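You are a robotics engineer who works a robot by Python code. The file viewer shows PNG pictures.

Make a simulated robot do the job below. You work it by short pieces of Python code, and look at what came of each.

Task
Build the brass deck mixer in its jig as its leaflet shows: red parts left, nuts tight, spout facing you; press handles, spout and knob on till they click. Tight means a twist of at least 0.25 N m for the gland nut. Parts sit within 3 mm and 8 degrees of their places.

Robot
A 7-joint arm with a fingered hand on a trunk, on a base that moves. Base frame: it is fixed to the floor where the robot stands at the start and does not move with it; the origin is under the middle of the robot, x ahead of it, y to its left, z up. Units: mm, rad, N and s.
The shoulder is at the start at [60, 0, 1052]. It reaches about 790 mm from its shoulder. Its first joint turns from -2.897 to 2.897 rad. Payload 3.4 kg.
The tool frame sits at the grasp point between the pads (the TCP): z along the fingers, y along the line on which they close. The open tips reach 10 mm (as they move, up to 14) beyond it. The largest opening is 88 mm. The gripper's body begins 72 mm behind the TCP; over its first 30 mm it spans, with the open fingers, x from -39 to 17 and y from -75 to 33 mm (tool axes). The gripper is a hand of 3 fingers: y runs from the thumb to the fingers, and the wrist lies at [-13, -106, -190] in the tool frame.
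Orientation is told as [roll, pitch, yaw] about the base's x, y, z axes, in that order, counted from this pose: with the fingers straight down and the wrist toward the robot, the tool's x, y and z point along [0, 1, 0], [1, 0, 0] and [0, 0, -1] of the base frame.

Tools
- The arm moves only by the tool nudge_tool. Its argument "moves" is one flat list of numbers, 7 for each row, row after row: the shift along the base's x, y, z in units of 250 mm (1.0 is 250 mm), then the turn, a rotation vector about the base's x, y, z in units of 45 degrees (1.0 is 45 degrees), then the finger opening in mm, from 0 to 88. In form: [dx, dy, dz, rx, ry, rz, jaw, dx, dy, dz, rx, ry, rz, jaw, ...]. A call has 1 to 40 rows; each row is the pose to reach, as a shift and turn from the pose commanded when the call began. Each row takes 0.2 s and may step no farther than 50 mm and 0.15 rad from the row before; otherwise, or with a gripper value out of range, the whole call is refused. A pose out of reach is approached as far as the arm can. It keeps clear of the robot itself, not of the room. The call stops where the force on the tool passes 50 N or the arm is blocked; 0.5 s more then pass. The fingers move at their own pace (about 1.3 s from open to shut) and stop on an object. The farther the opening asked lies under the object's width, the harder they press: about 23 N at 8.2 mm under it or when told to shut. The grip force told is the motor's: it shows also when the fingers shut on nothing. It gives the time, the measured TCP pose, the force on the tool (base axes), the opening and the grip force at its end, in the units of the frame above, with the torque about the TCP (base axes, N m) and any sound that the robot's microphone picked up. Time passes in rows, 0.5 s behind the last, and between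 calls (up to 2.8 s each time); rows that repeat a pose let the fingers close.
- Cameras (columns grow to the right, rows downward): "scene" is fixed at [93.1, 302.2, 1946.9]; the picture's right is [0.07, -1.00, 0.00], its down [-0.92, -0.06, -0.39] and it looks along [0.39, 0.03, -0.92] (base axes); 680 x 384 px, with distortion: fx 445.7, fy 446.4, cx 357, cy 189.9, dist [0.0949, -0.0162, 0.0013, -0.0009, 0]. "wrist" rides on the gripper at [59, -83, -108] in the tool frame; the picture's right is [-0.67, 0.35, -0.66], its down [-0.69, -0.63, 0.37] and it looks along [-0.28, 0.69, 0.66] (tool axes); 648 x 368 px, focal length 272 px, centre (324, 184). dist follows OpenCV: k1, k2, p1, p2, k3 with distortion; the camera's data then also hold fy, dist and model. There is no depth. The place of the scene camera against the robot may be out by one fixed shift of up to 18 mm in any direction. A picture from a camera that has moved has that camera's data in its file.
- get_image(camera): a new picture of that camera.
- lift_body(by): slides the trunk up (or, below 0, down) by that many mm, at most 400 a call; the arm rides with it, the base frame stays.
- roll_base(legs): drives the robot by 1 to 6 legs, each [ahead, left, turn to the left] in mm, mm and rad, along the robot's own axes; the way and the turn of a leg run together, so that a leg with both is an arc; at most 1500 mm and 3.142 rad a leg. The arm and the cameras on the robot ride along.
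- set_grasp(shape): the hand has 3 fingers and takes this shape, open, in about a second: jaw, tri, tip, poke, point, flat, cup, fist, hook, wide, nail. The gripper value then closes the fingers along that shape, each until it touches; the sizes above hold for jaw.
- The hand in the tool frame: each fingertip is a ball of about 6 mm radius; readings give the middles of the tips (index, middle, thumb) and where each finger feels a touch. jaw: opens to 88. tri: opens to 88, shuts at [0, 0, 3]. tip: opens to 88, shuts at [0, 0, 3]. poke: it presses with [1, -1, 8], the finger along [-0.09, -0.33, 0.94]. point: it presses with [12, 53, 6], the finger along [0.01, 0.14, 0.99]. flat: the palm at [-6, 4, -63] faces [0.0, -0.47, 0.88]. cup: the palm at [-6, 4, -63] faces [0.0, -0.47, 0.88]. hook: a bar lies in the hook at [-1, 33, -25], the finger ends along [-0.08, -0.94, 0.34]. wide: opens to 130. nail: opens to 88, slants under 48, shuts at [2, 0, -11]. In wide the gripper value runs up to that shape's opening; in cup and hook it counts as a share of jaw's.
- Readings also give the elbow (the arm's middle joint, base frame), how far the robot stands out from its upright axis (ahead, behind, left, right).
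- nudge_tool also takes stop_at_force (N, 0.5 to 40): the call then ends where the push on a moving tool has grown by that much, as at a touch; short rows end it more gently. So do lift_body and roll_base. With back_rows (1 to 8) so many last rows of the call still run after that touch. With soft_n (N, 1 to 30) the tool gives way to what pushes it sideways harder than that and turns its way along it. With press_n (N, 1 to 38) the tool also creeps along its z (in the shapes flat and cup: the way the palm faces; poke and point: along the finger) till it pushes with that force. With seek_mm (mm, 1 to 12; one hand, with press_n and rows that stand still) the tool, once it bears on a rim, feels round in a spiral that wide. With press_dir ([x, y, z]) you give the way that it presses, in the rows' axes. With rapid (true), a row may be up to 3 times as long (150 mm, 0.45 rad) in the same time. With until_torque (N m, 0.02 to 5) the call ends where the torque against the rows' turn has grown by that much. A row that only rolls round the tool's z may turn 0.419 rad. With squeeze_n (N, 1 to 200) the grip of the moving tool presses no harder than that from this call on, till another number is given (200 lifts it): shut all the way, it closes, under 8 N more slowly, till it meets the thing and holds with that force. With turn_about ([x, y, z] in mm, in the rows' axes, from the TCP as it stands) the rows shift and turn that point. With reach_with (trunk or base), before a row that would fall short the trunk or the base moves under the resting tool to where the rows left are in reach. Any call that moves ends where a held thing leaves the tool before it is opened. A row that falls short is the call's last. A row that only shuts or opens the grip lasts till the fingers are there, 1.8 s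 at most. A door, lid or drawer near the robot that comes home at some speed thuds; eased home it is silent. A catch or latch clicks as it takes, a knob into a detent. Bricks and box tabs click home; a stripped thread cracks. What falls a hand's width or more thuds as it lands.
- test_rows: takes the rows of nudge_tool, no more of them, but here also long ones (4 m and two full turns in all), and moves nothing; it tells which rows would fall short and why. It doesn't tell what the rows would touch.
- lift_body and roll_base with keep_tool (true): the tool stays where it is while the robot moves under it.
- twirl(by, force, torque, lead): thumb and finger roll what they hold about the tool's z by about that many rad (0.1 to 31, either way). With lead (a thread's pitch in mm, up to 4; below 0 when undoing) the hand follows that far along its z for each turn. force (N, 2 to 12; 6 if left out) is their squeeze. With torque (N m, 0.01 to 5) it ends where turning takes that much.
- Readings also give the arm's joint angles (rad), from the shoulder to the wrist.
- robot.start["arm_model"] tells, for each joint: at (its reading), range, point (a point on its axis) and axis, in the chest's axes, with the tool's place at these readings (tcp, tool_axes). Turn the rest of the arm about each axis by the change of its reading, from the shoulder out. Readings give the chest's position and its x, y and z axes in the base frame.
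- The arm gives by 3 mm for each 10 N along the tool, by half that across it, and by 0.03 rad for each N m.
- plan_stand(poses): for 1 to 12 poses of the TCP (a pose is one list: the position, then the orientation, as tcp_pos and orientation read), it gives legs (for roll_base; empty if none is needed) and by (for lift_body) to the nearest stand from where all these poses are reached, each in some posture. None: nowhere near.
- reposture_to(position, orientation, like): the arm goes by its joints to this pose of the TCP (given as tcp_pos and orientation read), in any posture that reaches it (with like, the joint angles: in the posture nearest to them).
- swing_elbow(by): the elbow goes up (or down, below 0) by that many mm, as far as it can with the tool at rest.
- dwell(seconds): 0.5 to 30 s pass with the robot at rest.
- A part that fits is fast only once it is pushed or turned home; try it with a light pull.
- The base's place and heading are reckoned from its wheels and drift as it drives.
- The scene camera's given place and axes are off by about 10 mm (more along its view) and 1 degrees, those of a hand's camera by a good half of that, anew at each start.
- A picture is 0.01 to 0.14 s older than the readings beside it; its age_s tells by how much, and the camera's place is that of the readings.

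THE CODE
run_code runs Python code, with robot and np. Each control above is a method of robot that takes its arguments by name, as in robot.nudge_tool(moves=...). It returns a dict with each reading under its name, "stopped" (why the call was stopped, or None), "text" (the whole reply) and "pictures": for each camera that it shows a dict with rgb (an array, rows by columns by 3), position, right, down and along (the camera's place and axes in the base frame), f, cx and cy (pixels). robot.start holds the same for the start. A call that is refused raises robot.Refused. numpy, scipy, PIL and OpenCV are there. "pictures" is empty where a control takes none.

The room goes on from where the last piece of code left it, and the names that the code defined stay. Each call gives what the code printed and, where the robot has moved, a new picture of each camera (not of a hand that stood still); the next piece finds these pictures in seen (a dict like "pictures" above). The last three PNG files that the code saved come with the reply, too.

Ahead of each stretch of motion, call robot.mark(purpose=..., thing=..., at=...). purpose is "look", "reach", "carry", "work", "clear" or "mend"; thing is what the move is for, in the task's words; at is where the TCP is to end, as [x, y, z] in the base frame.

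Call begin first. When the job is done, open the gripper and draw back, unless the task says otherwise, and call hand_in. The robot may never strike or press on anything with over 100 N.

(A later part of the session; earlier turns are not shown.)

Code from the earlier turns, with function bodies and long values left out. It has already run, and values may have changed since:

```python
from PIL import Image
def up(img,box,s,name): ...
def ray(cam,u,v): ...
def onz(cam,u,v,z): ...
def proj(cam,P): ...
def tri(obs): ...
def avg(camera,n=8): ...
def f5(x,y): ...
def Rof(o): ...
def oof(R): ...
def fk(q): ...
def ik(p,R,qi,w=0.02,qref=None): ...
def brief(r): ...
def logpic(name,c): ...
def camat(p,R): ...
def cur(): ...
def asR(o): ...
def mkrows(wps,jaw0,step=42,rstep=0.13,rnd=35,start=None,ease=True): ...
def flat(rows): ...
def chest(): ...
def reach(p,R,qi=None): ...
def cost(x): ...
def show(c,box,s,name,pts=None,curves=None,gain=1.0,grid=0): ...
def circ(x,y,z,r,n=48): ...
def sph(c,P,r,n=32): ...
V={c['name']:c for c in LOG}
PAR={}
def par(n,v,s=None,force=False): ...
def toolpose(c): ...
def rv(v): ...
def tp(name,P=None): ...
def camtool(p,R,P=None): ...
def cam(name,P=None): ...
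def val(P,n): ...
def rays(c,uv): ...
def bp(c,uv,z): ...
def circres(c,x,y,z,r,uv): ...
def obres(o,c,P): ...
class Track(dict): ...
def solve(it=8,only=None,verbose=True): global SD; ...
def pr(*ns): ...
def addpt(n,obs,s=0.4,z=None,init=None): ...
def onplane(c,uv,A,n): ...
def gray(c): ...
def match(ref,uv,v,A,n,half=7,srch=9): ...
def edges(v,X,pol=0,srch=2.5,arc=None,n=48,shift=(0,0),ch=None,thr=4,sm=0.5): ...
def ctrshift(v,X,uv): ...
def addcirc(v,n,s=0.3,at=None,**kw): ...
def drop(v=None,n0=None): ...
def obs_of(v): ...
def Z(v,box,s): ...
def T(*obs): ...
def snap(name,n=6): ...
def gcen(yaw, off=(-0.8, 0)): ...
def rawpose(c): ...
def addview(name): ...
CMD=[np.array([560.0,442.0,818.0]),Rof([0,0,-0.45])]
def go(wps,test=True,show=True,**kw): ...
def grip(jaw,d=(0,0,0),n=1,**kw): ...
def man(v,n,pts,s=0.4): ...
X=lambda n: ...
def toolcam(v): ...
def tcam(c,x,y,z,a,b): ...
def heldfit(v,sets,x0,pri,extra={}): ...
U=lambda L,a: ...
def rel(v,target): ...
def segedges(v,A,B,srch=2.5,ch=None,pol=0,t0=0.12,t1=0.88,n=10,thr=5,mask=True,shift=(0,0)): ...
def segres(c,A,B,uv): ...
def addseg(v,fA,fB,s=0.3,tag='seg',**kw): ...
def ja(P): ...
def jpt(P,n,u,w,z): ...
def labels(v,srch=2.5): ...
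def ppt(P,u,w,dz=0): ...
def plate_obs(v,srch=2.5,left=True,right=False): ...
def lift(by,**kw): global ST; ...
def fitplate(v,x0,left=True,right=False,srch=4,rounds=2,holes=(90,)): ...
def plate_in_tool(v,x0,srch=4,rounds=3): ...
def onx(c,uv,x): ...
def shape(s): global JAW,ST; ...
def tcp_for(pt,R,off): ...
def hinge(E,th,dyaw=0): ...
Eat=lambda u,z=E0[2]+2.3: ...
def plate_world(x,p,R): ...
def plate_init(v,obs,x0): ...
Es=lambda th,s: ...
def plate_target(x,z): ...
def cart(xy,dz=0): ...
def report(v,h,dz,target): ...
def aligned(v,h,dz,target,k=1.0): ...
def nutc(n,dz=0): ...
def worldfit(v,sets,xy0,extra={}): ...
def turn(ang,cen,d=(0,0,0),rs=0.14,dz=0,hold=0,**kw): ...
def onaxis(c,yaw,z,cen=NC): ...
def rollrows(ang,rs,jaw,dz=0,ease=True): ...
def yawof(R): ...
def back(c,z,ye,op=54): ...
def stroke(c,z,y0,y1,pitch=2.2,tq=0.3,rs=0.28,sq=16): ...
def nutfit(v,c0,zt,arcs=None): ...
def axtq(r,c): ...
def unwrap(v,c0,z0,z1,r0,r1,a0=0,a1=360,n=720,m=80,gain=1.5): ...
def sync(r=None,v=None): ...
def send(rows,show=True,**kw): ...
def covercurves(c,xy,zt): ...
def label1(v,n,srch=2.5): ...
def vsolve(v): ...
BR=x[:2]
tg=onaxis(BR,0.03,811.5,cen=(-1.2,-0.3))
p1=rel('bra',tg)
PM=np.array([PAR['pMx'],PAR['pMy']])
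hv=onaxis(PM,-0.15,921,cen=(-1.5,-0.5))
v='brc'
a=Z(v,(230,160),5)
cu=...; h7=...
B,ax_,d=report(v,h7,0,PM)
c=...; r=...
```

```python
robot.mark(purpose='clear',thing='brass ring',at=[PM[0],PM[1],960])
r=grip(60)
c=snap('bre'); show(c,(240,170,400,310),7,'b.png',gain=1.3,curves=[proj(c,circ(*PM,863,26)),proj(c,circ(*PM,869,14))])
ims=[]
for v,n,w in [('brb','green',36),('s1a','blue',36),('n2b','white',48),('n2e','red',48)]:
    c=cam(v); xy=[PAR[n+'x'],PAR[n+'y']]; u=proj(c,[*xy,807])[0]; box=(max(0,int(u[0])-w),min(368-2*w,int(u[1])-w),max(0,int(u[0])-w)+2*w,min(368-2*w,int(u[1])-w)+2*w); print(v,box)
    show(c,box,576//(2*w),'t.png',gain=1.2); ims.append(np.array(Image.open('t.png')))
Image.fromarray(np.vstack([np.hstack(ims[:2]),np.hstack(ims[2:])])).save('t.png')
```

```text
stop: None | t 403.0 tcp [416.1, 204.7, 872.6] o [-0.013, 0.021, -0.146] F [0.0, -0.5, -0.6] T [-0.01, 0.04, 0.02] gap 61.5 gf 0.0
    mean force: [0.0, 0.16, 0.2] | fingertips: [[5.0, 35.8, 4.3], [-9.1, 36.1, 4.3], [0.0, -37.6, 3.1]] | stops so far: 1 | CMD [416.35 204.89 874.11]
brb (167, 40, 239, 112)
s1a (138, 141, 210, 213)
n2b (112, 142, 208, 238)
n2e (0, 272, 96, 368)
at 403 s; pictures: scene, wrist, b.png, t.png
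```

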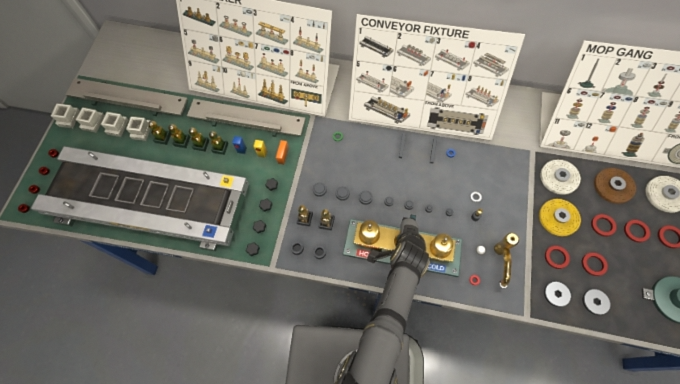

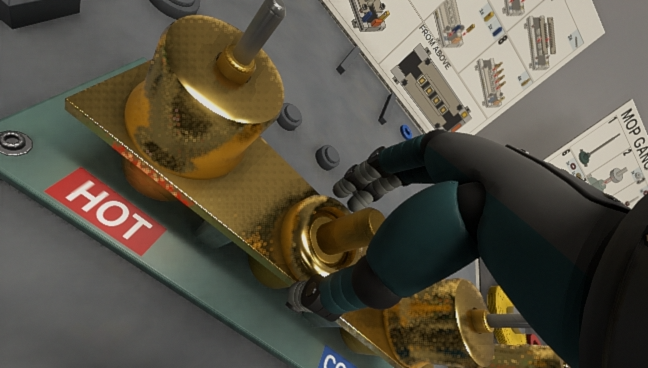

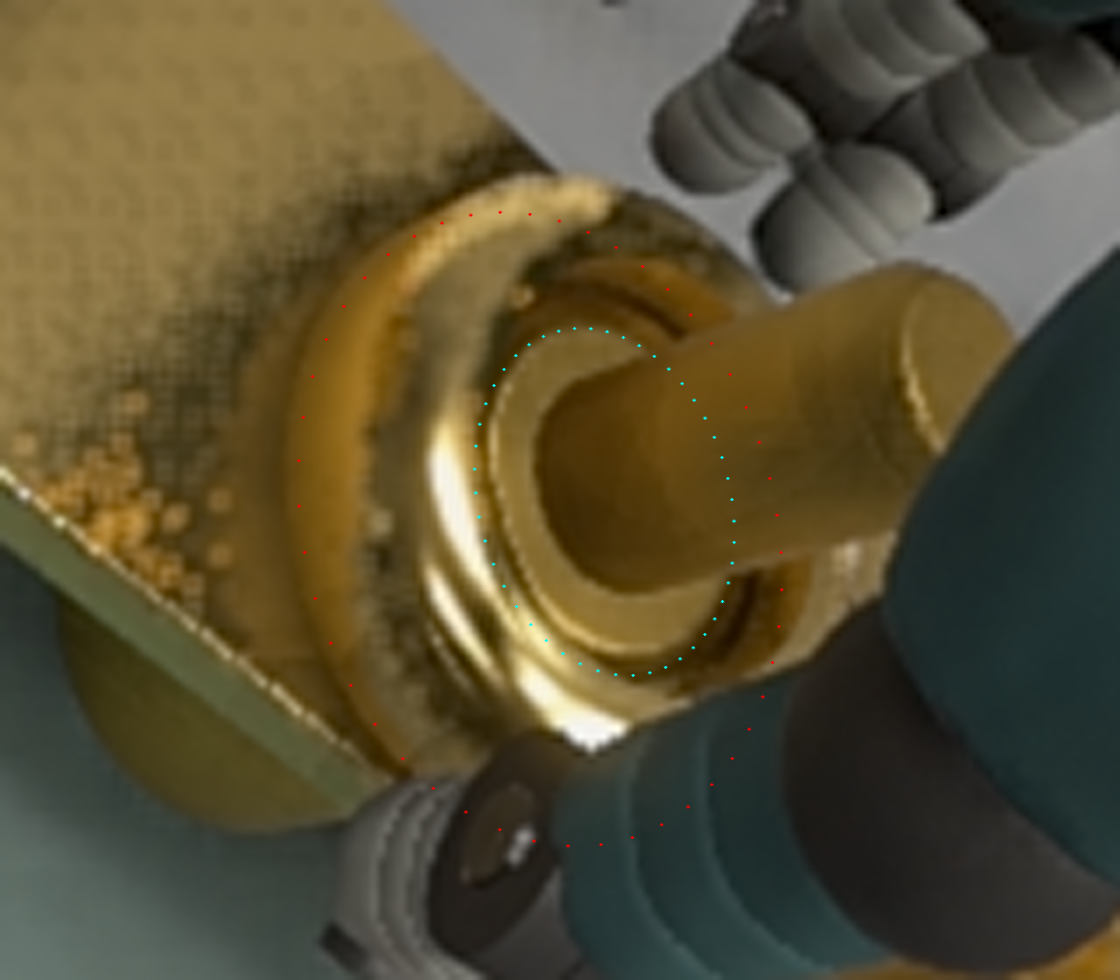

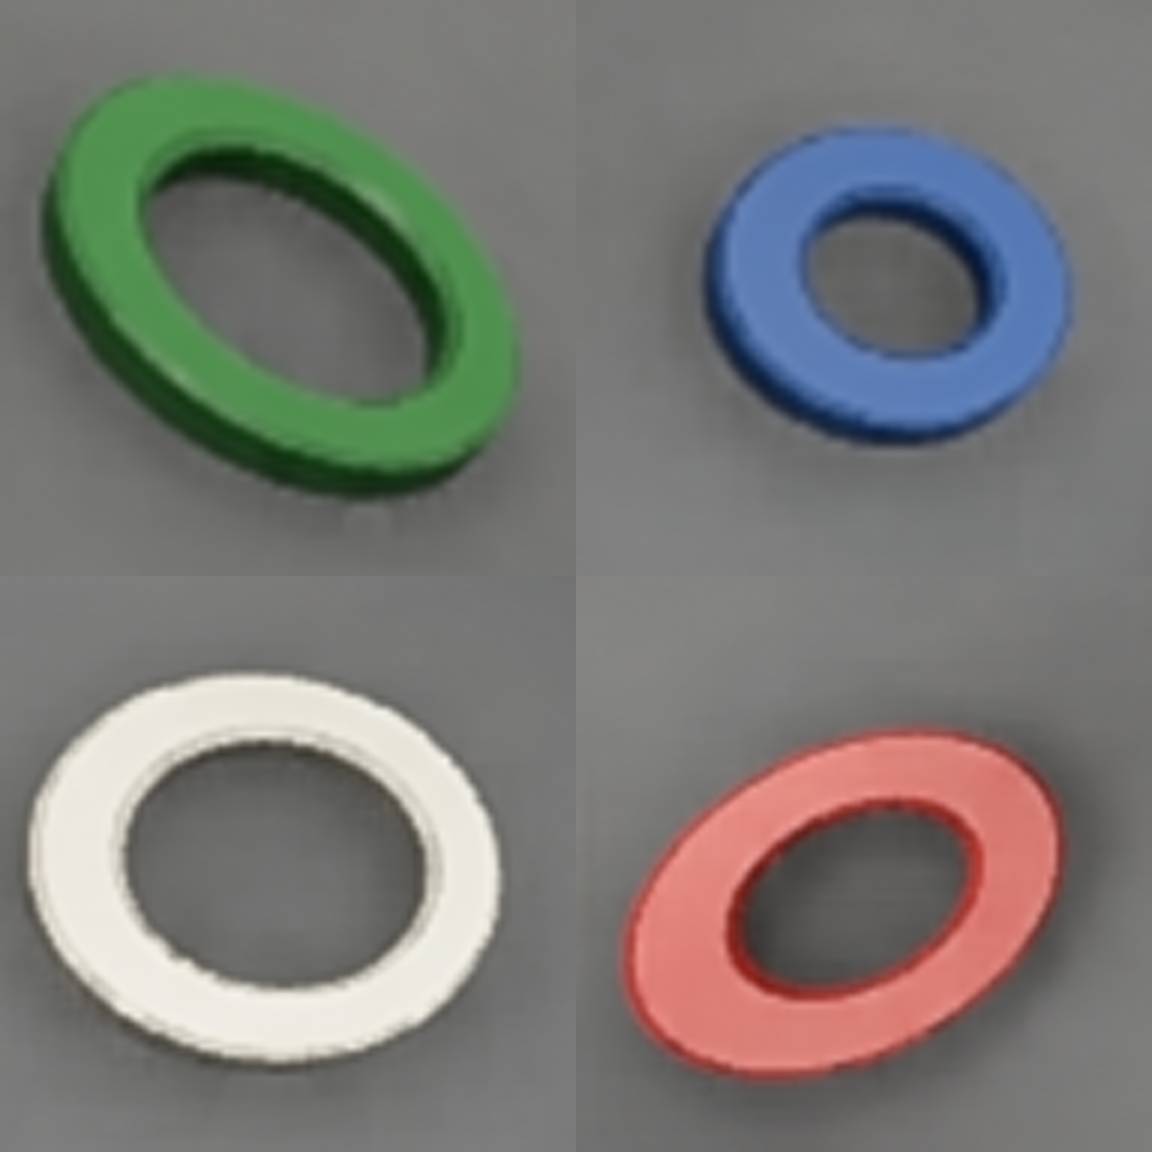

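```python
CH={'green':(-1,1,0),'blue':(-1,0,1),'red':(1,-1,0),'white':(.33,.33,.33)}
def ringedges(c,xy,zb,zt,Ro,Ri,n,srch=3,skip=None):
    """outline points of a flat ring; returns sets (z-name, r-name, uv)"""
    ch=np.array(CH[n]); 
    I=c['fl']@ch if n=='white' else np.clip((c['fl']@ch)/(c['fl'].sum(2)/3+15),0,0.22)*300
    cc=dict(c); cc['fl']=np.repeat(I[:,:,None],3,2)
    up=proj(c,[*xy,zt+5])[0]-proj(c,[*xy,zb])[0]; a0=np.degrees(np.arctan2(up[1],up[0]))
    far=(a0-75,a0+75); near=(a0+105,a0+255)
    return [('t','o',edges(cc,(*xy,zt,Ro),pol=-1,srch=srch,arc=far,thr=8,n=40)),('b','o',edges(cc,(*xy,zb,Ro),pol=-1,srch=srch,arc=near,thr=8,n=40)),
            ('b','i',edges(cc,(*xy,zb,Ri),pol=1,srch=srch,arc=far,thr=8,n=32)),('t','i',edges(cc,(*xy,zt,Ri),pol=1,srch=srch,arc=near,thr=8,n=32))]
RG={}
def ringfit(v,n,xy,Ro,Ri,th=4,zb=804.5,sd=2,show_=None):
    c=cam(v)
    for it in range(2):
        S=ringedges(c,xy,zb,zb+th,Ro,Ri,n,srch=4 if it==0 else 2)
        x,cu=worldfit(v,[({'t':lambda E:zb+E['th'],'b':zb}[z],'R'+r_,e) for z,r_,e in S if len(e)],xy,extra={'Ro':(Ro,sd),'Ri':(Ri,sd),'th':(th,sd)})
        xy=x[:2]; Ro,Ri,th=x[2:]
    u=proj(c,[*xy,807])[0]; w=48; x0=int(np.clip(u[0]-w,0,648-2*w)); y0=int(np.clip(u[1]-w,0,368-2*w))
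    show(c,(x0,y0,x0+2*w,y0+2*w),6,'t.png',curves=cu,pts=np.vstack([e for _,_,e in S]))
    return xy,Ro,Ri,th
ims=[]
for v,n,Ro,Ri in [('bra','green',15,9.5),('brb','green',15,9.5),('s1a','blue',13,6.8),('n2a','white',15,9.5),('n2b','white',15,9.5),('n2e','red',13,6.8)]:
    print(v,n); RG[n,v]=ringfit(v,n,np.array([PAR[n+'x'],PAR[n+'y']]),Ro,Ri); ims.append(np.array(Image.open('t.png')))
Image.fromarray(np.vstack([np.hstack(ims[:3]),np.hstack(ims[3:])])).save('t.png')
```

```text
bra green
world [734.23 404.45] {'Ro': 14.85, 'Ri': 9.3, 'th': 3.76} sd [0.18 0.09 0.16 0.12 0.43] chi 4.1
world [734.24 404.44] {'Ro': 14.85, 'Ri': 9.3, 'th': 3.75} sd [0.18 0.09 0.16 0.13 0.43] chi 3.4
brb green
world [733.78 404.98] {'Ro': 14.62, 'Ri': 9.41, 'th': 4.07} sd [0.19 0.09 0.17 0.13 0.36] chi 5.2
world [733.74 404.98] {'Ro': 14.58, 'Ri': 9.45, 'th': 4.14} sd [0.19 0.09 0.17 0.14 0.36] chi 6.8
s1a blue
world [704.79  75.11] {'Ro': 13.17, 'Ri': 5.92, 'th': 3.85} sd [0.18 0.08 0.15 0.13 0.61] chi 9.7
world [704.6   75.18] {'Ro': 13.02, 'Ri': 6.1, 'th': 4.46} sd [0.16 0.07 0.14 0.12 0.57] chi 6.3
n2a white
world [574.63   7.68] {'Ro': 14.78, 'Ri': 9.69, 'th': 0.57} sd [0.11 0.06 0.1  0.07 0.58] chi 8.5
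world [574.69   7.66] {'Ro': 14.82, 'Ri': 9.66, 'th': 0.21} sd [0.1  0.06 0.1  0.07 0.56] chi 8.2
n2b white
world [575.2    7.61] {'Ro': 14.95, 'Ri': 9.76, 'th': 0.32} sd [0.09 0.05 0.09 0.05 0.37] chi 7.5
world [575.22   7.6 ] {'Ro': 14.97, 'Ri': 9.78, 'th': 0.13} sd [0.09 0.05 0.08 0.06 0.36] chi 13.6
n2e red
world [343.77  19.41] {'Ro': 13.45, 'Ri': 5.91, 'th': -0.32} sd [0.05 0.06 0.07 0.05 1.21] chi 22.0
world [343.76  19.4 ] {'Ro': 13.44, 'Ri': 5.89, 'th': -0.37} sd [0.04 0.05 0.06 0.04 1.03] chi 19.4
at 403 s; pictures: t.png
```

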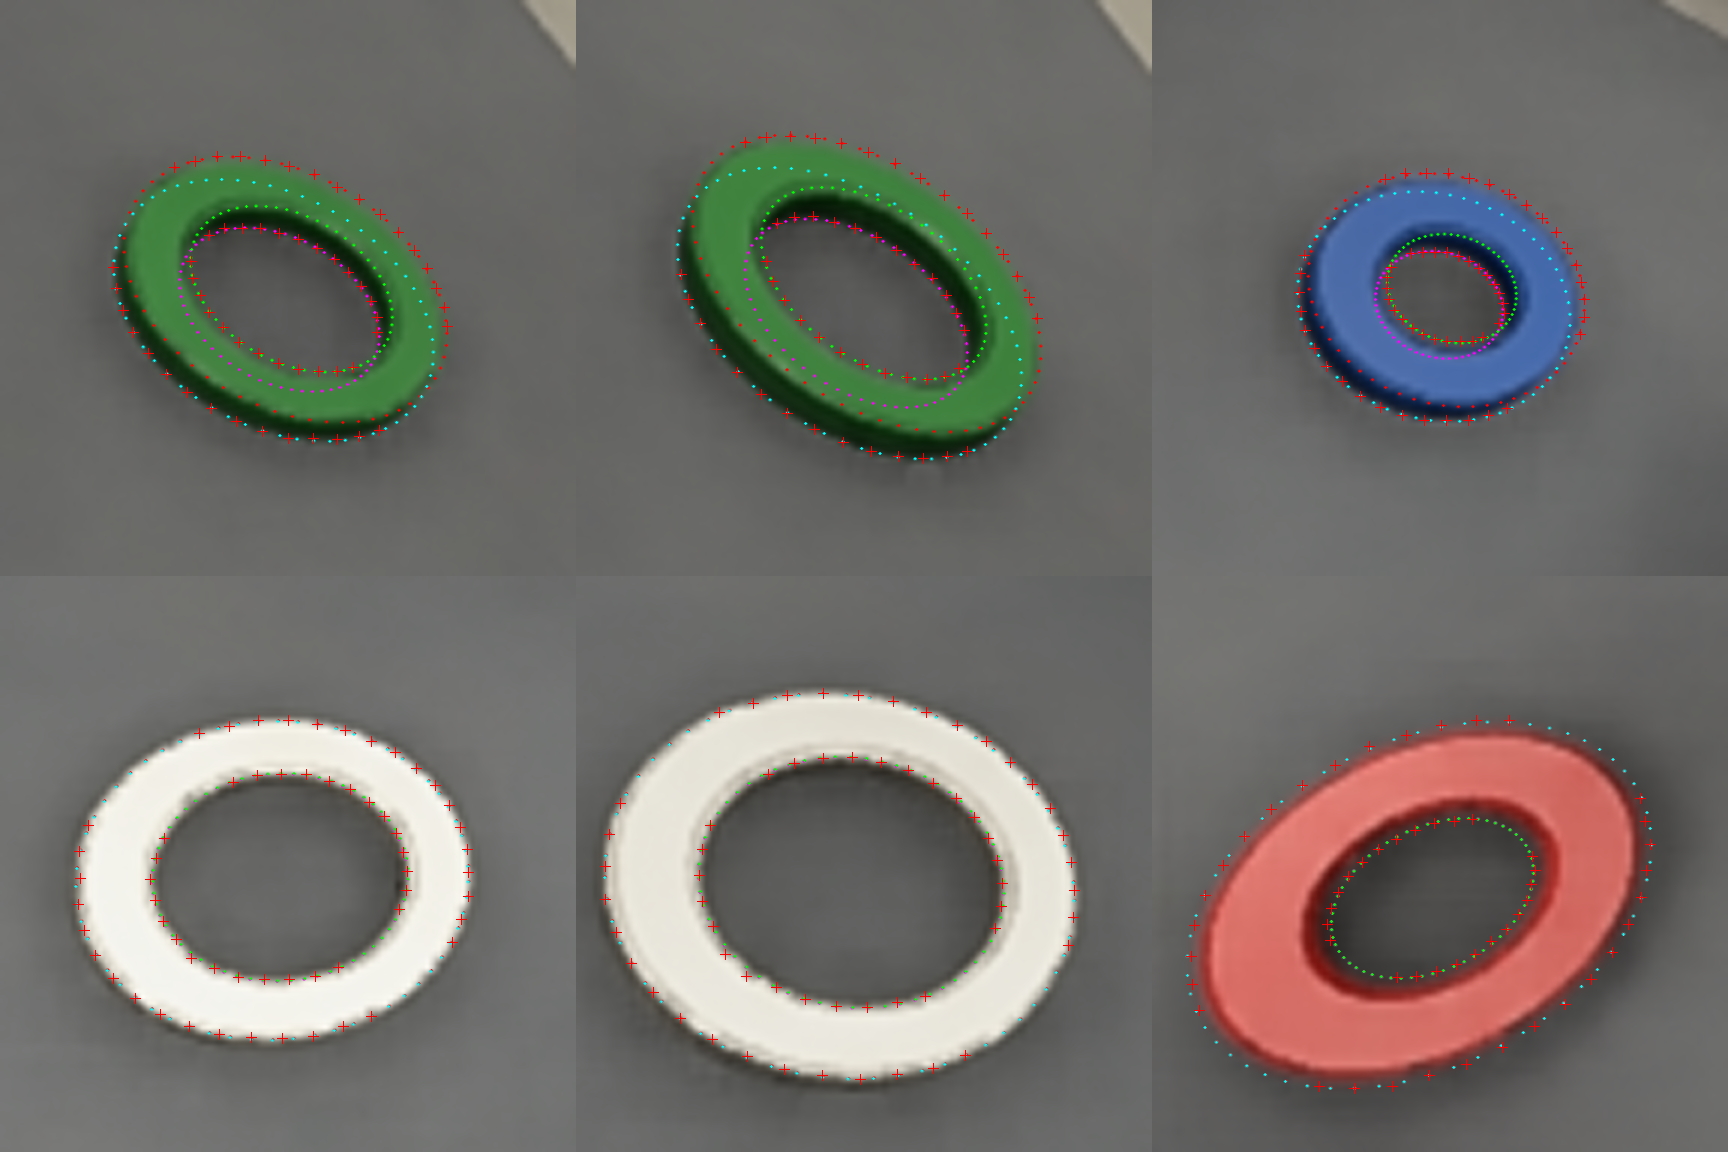

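```python
GR=np.array([734.0,404.7]); NL=(2.3,0.0)
for yw in (0.2,0.0,0.4):
    hv=onaxis(GR,yw,797,cen=NL)
    go([(np.r_[CMD[0][:2],965],-0.15,60),(np.r_[620,340,930],yw,60),(hv+[0,0,50],yw,40),(hv,yw,40)],test='only',rnd=28)
print([k for k in V if k[0] in 'PN'])
c=cam('Pg0'); show(c,(250,80,560,330),4,'a.png',gain=1.5)
```

```text
TEST: 14 every row is in reach
fingertips at the last pose, as now bent (base frame): [[769.0, 414.0, 791.0], [771.0, 401.0, 791.0], [698.0, 395.0, 792.0]]
TEST: 14 every row is in reach
fingertips at the last pose, as now bent (base frame): [[770.0, 407.0, 791.0], [770.0, 393.0, 791.0], [697.0, 402.0, 792.0]]
TEST: 14 every row is in reach
fingertips at the last pose, as now bent (base frame): [[766.0, 421.0, 791.0], [771.0, 408.0, 791.0], [701.0, 388.0, 792.0]]
['Pnear', 'Ppush', 'Ppush2', 'Pg0', 'Pg1', 'Pg2', 'N62', 'N2', 'N3', 'N4', 'N5', 'N6', 'N7', 'N8', 'N9']
at 403 s; pictures: scene, wrist, a.png
```

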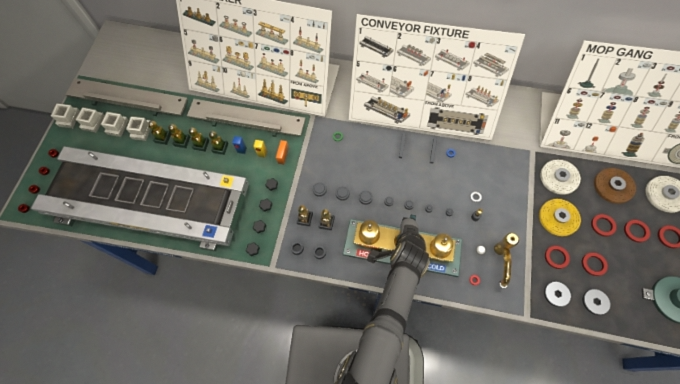

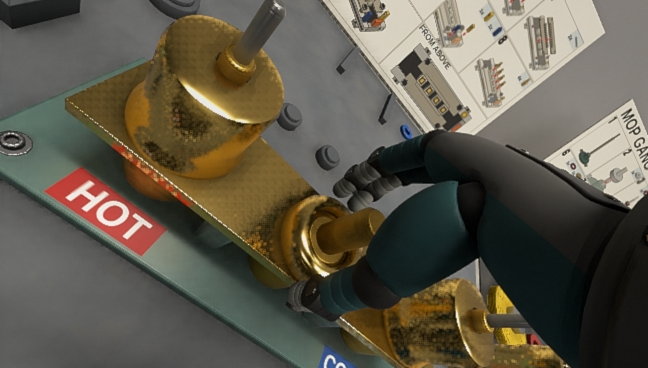

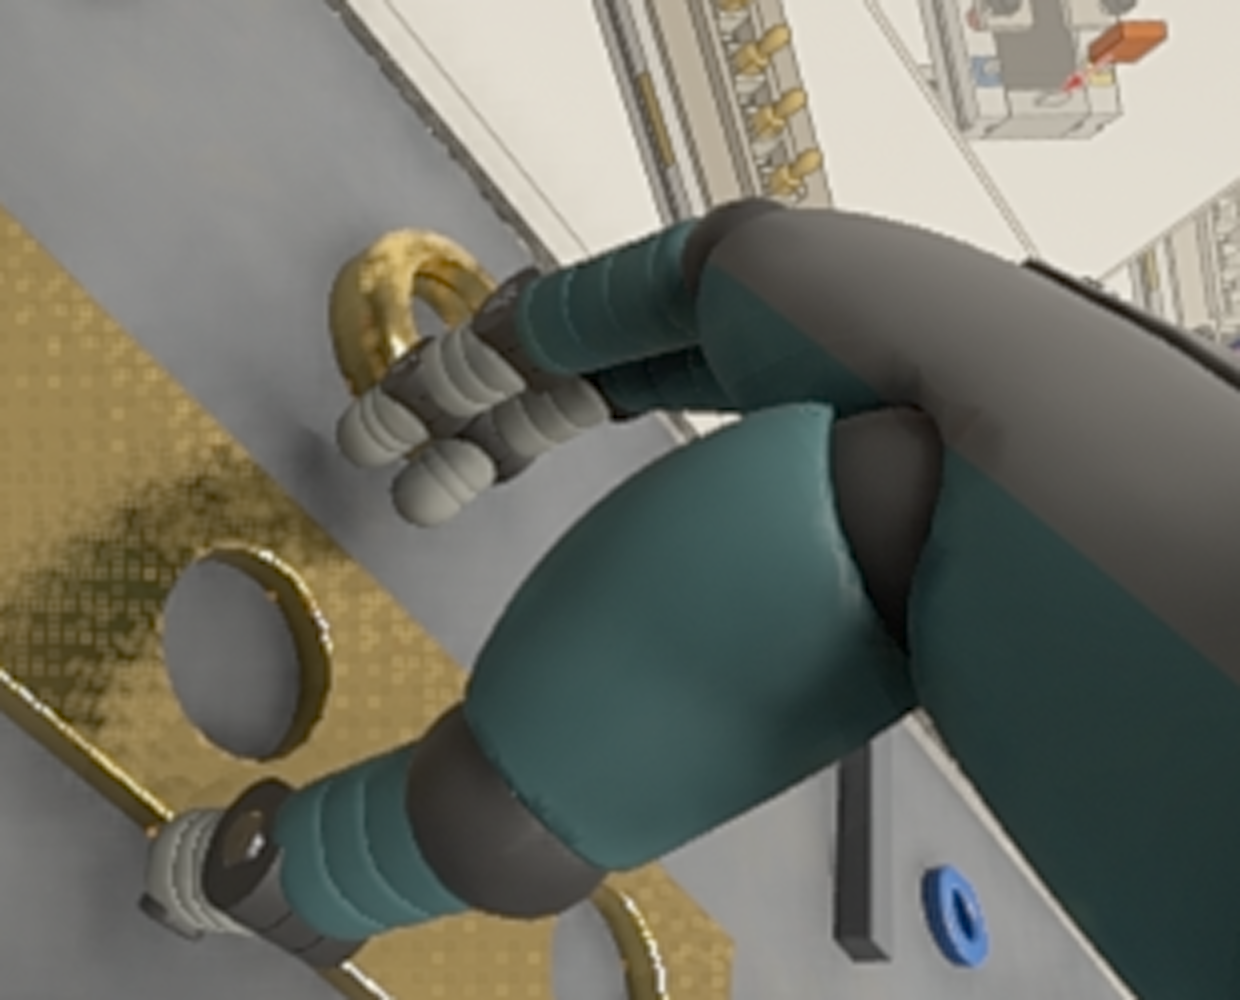

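```python
r=go([(np.r_[CMD[0][:2]+[-1.5,-0.5],935],-0.15,60),(np.r_[480,235,960],-0.05,70)],rnd=22)
robot.mark(purpose='reach',thing='green ring',at=[GR[0],GR[1],798])
shape('nail')
hv=onaxis(GR,0.2,812,cen=NL)
r=go([(hv+[-40,-25,70],0.2,44),(hv+[0,0,25],0.2,40),(hv,0.2,40)],rnd=25)
v='gra'; c=snap(v); print(tp(v)[0]); show(c,(250,130,500,320),5,'a.png',gain=1.4,curves=[proj(c,circ(*GR,808.5,14.2))])
```

```text
stop: None | t 404.6 tcp [480.2, 235.3, 957.6] o [-0.002, -0.004, -0.05] F [-0.1, 0.2, 0.3] T [-0.03, 0.02, 0.04] gap 70.5 gf 0.1
    fingertips: [[5.1, 40.0, 4.6], [-9.0, 39.4, 4.2], [0.2, -42.0, 3.5]] | stops so far: 1 | CMD [480. 235. 960.]
stop: None | t 405.5 tcp [480.1, 235.3, 957.4] o [-0.002, -0.006, -0.05] F [-0.7, 1.0, -1.1] T [-0.01, -0.02, -0.01] gap 83.9 gf 0.1
[[1.1, 46.2, 3.4], [-7.2, -2.5, -35.7], [-0.4, -48.5, 0.4]]
stop: None | t 408.2 tcp [734.9, 401.5, 807.5] o [-0.003, 0.0, 0.198] F [0.0, 0.3, -0.3] T [0.03, 0.0, 0.04] gap 40.1 gf 0.1
    fingertips: [[0.9, 26.2, -10.3], [-6.6, -2.3, -40.4], [1.5, -27.2, -10.6]] | stops so far: 1 | CMD [734.46 402.45 812.  ]
[734.53 401.49 807.6 ]
at 408 s; pictures: scene, wrist, a.png
```

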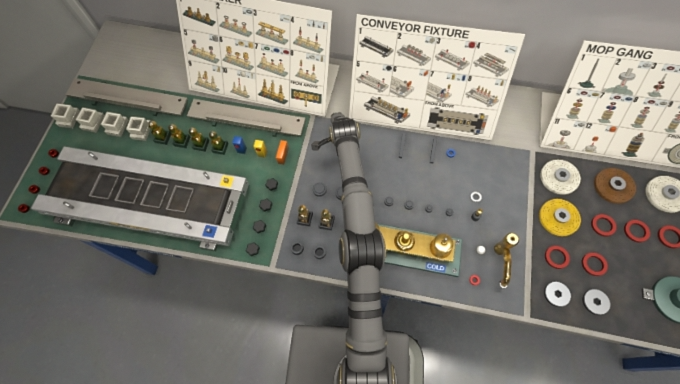

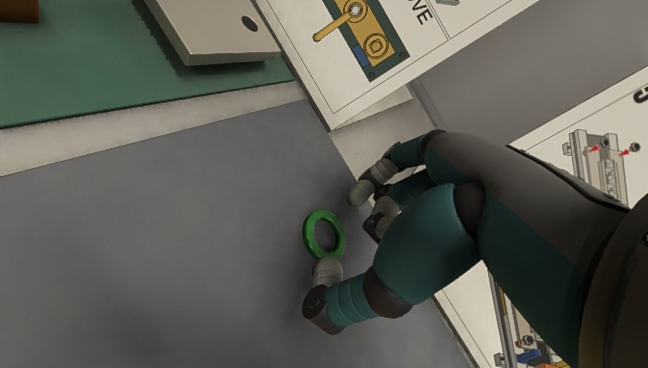

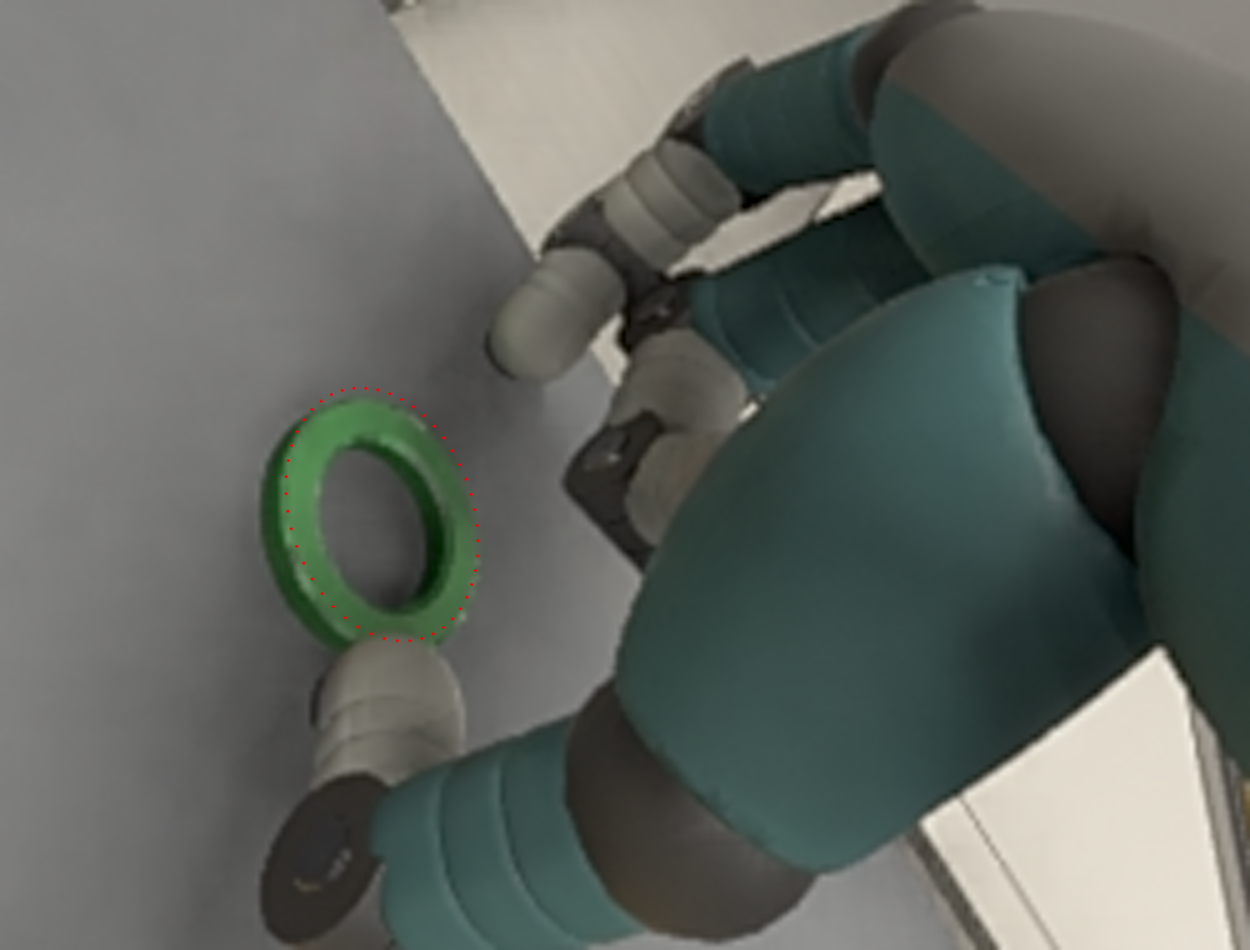

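```python
def ringedges(c,xy,zb,zt,Ro,Ri,n,srch=3,skip=None):
    ch=np.array(CH[n]); I=c['fl']@ch
    if n!='white':
        I=np.clip(I/(c['fl'].sum(2)/3+15),0,{'green':0.62,'blue':0.7,'red':0.7}[n])*120
    cc=dict(c); cc['fl']=np.repeat(I[:,:,None],3,2)
    up=proj(c,[*xy,zt+5])[0]-proj(c,[*xy,zb])[0]; a0=np.degrees(np.arctan2(up[1],up[0]))
    far=(a0-75,a0+75); near=(a0+105,a0+255)
    return [('t','o',edges(cc,(*xy,zt,Ro),pol=-1,srch=srch,arc=far,thr=8,n=40)),('b','o',edges(cc,(*xy,zb,Ro),pol=-1,srch=srch,arc=near,thr=8,n=40)),
            ('b','i',edges(cc,(*xy,zb,Ri),pol=1,srch=srch,arc=far,thr=8,n=32)),('t','i',edges(cc,(*xy,zt,Ri),pol=1,srch=srch,arc=near,thr=8,n=32))]
sync(v='gra')
xy,Ro,Ri,th=ringfit('gra','green',GR,14.3,9.6,zb=804,sd=1); p,R=tp('gra'); print('ring in tool',R.T@(np.r_[xy,804]-p))
```

```text
world [733.64 403.5 ] {'Ro': 14.36, 'Ri': 9.64, 'th': 3.21} sd [0.19 0.12 0.18 0.14 0.38] chi 84.2
world [733.73 403.46] {'Ro': 14.45, 'Ri': 9.6, 'th': 3.1} sd [0.2  0.12 0.19 0.15 0.41] chi 42.4
ring in tool [ 2.1 -0.4  3.6]
at 408 s; pictures: t.png
```

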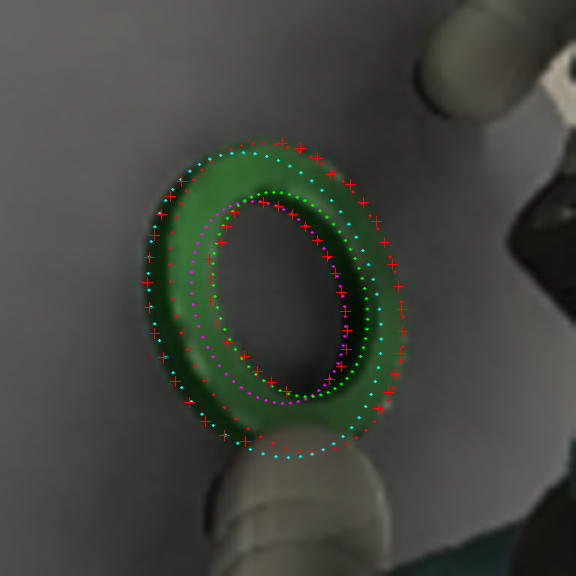

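```python
def nailpick(tg,yaw,op,sq=5):
    r=go([(np.r_[tg[:2],801.0],yaw,op)],step=8); assert not r['stopped']
    r=grip(op,n=5,press_n=3)
    if r['wrist_force'][2]<1.5: r=grip(op,n=3,press_n=3)
    r=grip(0,n=3,press_n=3,squeeze_n=sq); 
    return r
r=nailpick(CMD[0]+asR(0.2)@[0.3,-0.2,0],0.2,40)
c=snap('grb'); show(c,(250,130,500,320),5,'a.png',gain=1.4)
if r['finger_gap']>15 and not r['stopped']:
    robot.mark(purpose='carry',thing='green ring',at=[PM[0],PM[1],875])
    r=go([(CMD[0]+[0,0,24],CMD[1],0)],step=8,ease=False)
    c=snap('grc'); show(c,(290,160,410,300),8,'b.png',gain=1.6)
```

```text
stop: None | t 409.0 tcp [734.0, 402.2, 802.6] o [0.004, 0.001, 0.207] F [0.0, -0.2, 0.3] T [0.03, 0.02, 0.03] gap 40.1 gf 0.2
    fingertips: [[0.9, 26.2, -10.3], [-6.6, -2.3, -40.4], [1.5, -27.2, -10.6]] | stops so far: 1 | CMD [734.46 401.75 801.  ]
stop: None | t 410.2 tcp [734.8, 402.0, 799.2] o [0.002, -0.003, 0.204] F [0.1, -0.3, 2.8] T [0.02, -0.05, -0.02] gap 40.2 gf 0.1
    mean force: [-0.22, 0.35, 0.42] | fingertips: [[1.4, 24.9, -11.1], [-6.6, -2.3, -40.4], [1.5, -27.2, -10.6]] | touch: [[3.9, 24.2, -4.2], -, [-2.9, -23.4, -4.7]] | stops so far: 1 | CMD [734.46 401.75 799.2 ]
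stop: None | t 411.5 tcp [735.1, 401.6, 798.7] o [0.002, -0.001, 0.204] F [1.5, 0.2, 2.6] T [0.01, 0.01, -0.02] gap 25.2 gf 5.2
    mean force: [0.84, -0.16, 3.09] | fingertips: [[1.7, 16.9, -11.0], [-6.7, -2.4, -41.3], [0.3, -19.9, -12.7]] | touch: [[3.4, 14.3, -7.4], -, [1.1, -14.8, -9.6]] | stops so far: 1 | CMD [734.46 401.75 798.7 ]
stop: None | t 412.7 tcp [734.3, 401.1, 821.0] o [0.002, 0.0, 0.205] F [-0.6, 0.4, 0.0] T [0.0, -0.03, -0.04] gap 22.9 gf 4.5
    fingertips: [[1.7, 17.3, -10.0], [-7.5, -1.8, -47.6], [2.0, -19.4, -11.4]] | touch: [[0.7, 14.1, -4.8], -, [1.1, -15.1, -7.0]] | stops so far: 1 | CMD [734.46 401.75 822.7 ]
at 413 s; pictures: scene, wrist, a.png, b.png
```

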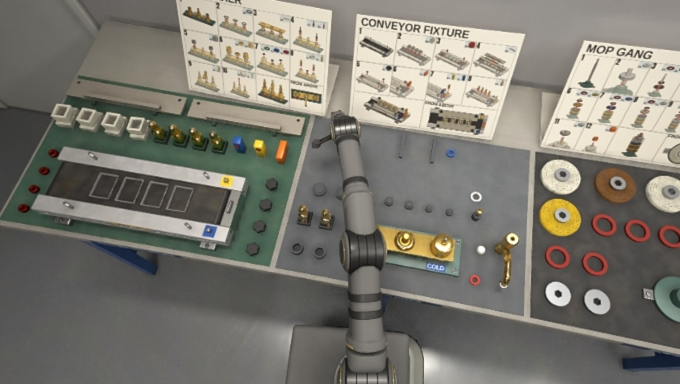

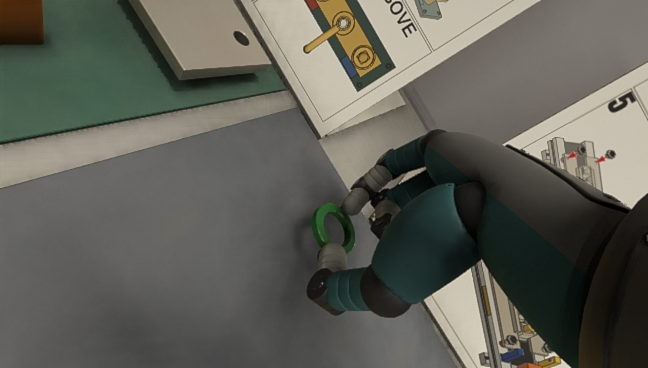

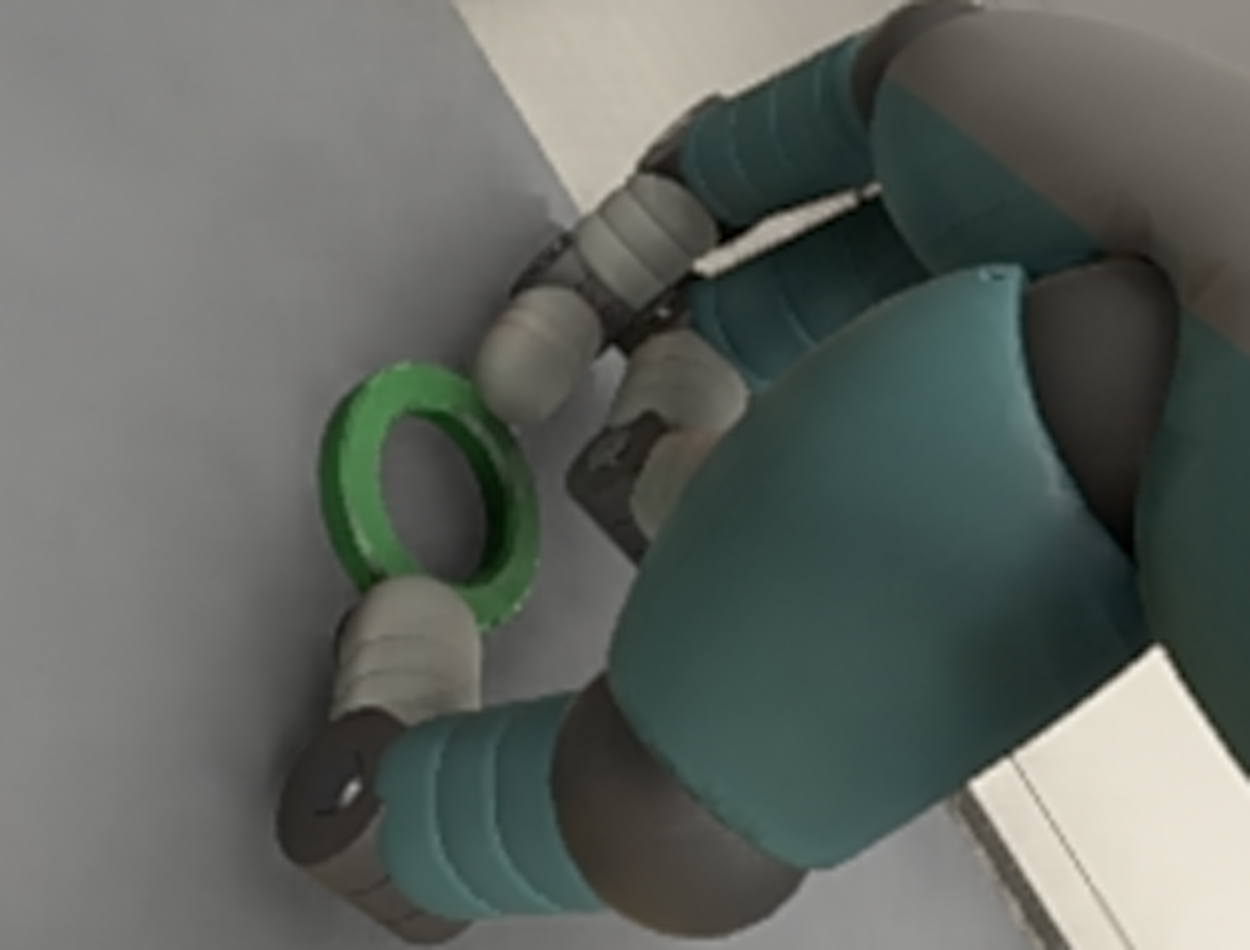

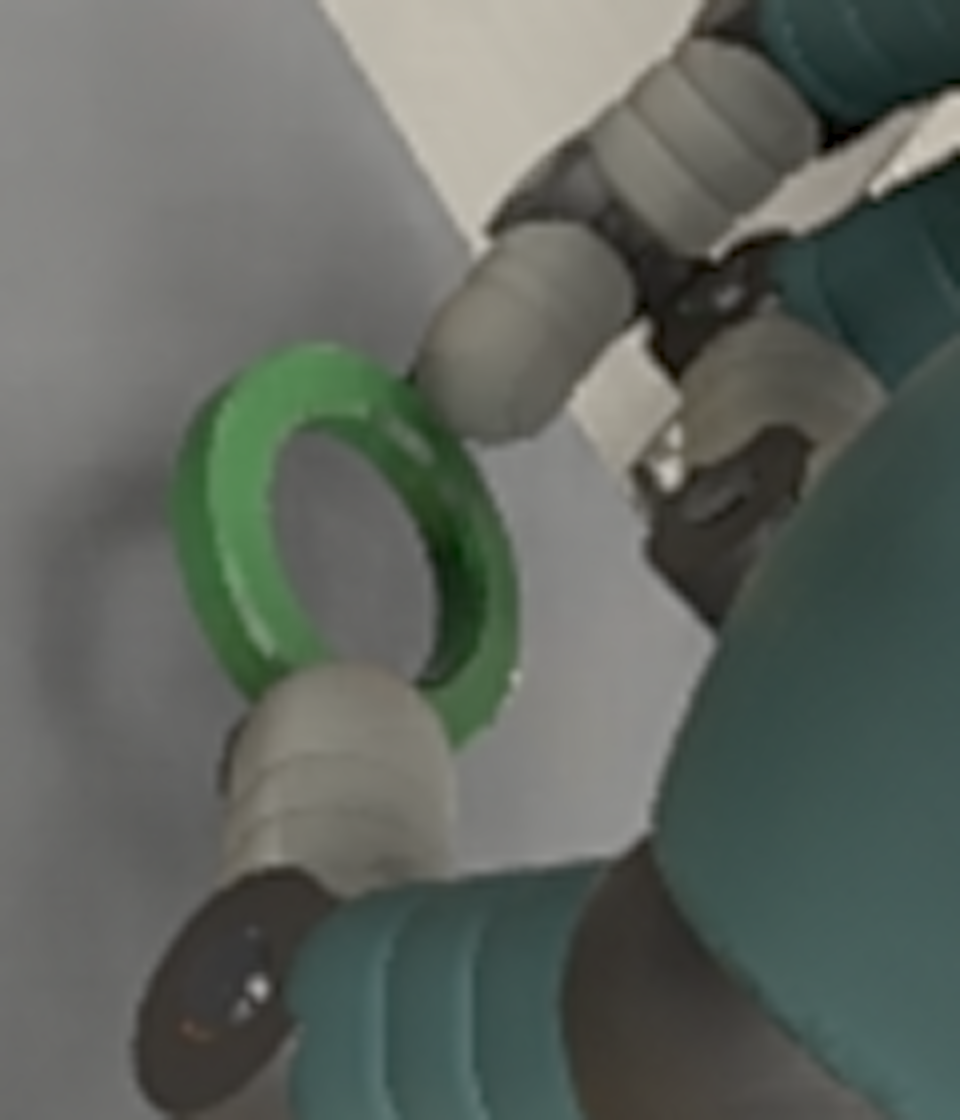

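```python
hv=onaxis(PM,-0.15,910,cen=(1.8,-0.6))
r=go([(CMD[0]+[-10,-8,50],0.2,0),(hv+[75,15,35],-0.15,0),(hv+[0,0,16],-0.15,0),(hv,-0.15,0)],rnd=25)
v='grd'; c=snap(v); label1(v,'hot'); vsolve(v); c=cam(v); show(c,(240,170,400,310),7,'a.png',gain=1.3,curves=[proj(c,circ(*PM,904,8.2))])
```

```text
stop: None | t 416.1 tcp [412.8, 201.8, 907.3] o [0.002, 0.003, -0.144] F [-0.5, 0.0, -0.4] T [0.02, -0.02, 0.02] gap 24.1 gf 4.6
    fingertips: [[2.5, 16.4, -11.4], [-7.5, -1.8, -47.6], [0.7, -18.7, -11.5]] | touch: [[1.9, 13.8, -5.9], -, [0.9, -13.8, -7.9]] | stops so far: 1 | CMD [414.32 201.06 910.  ]
grd [412.68 201.75 908.02] [   1.54    2.28 -144.5 ] CMD [414.32 201.06 910.  ]
at 416 s; pictures: scene, wrist, a.png
```

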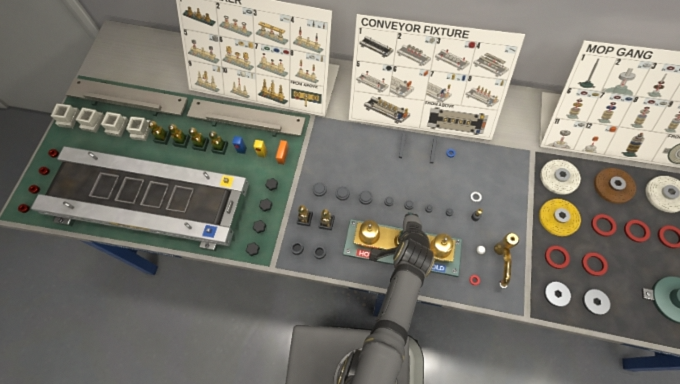

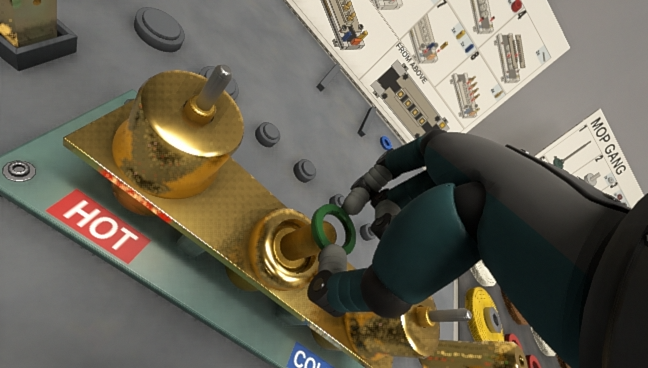

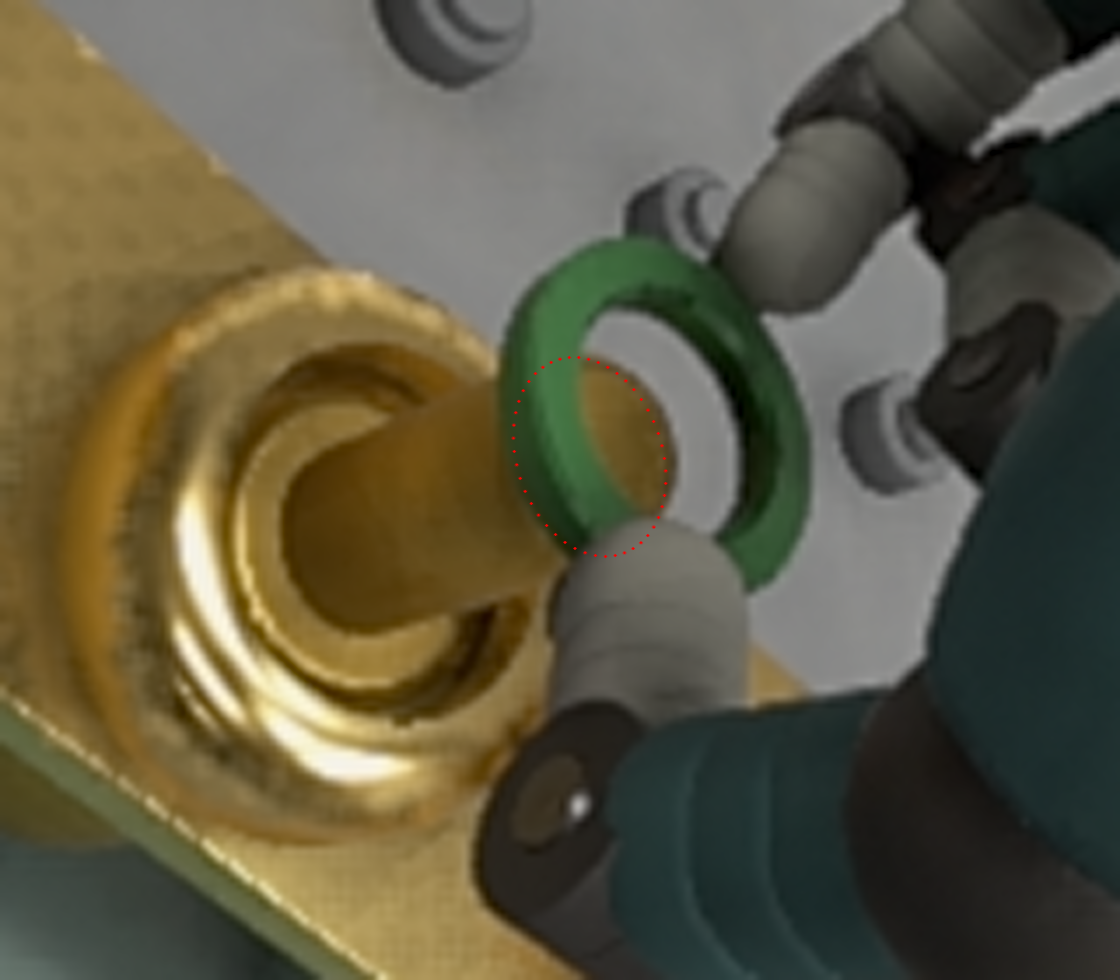

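```python
a=Z(v,(240,170),7)
hg,cu=heldfit(v,[(-3.4,14.3,U([(660,238),(715,270),(775,335),(803,410),(809,480),(795,545),(765,583)],a)),(0,14.3,U([(530,290),(503,345),(500,410),(520,480),(560,545)],a)),
  (0,9.6,U([(640,310),(690,340),(728,400),(741,460),(735,515)],a)),(-3.4,9.6,U([(596,322),(580,365),(585,425),(610,485)],a))],np.array([1.8,-0.6,-4,0,0]),[1.5,1.0,1.0,0.15,0.25])
x,cw=worldfit(v,[('zs',8.2,U([(325,447),(292,480),(282,530),(295,585),(335,625),(375,632)],a)),('zs',13.3,U([(290,420),(248,470),(235,530),(255,610),(300,665),(360,690)],a)),('zt',8.0,U([(600,362),(640,385),(668,425),(677,470),(668,510)],a))],PM,extra={'zs':(871,2),'zt':(905,1.5)})
show(cam(v),(240,170,400,310),7,'a.png',gain=1.3,curves=cu+cw)
report(v,hg,0,PM); print(x)
```

```text
held [ 2.91 -0.07 -5.  ] tilt [  7.53 -49.99] {} sd [0.33 0.48 0.53] [10.36 11.91] chi 16.0
world [414.11 202.56] {'zs': 870.23, 'zt': 905.06} sd [0.6  0.59 1.27 0.79] chi 27.5
end at [413.04 204.63 913.03] axis [ -17.  -47. -999.] shift [ 0.96 -1.7 ]
[414.11 202.56 870.23 905.06]
at 416 s; pictures: a.png
```

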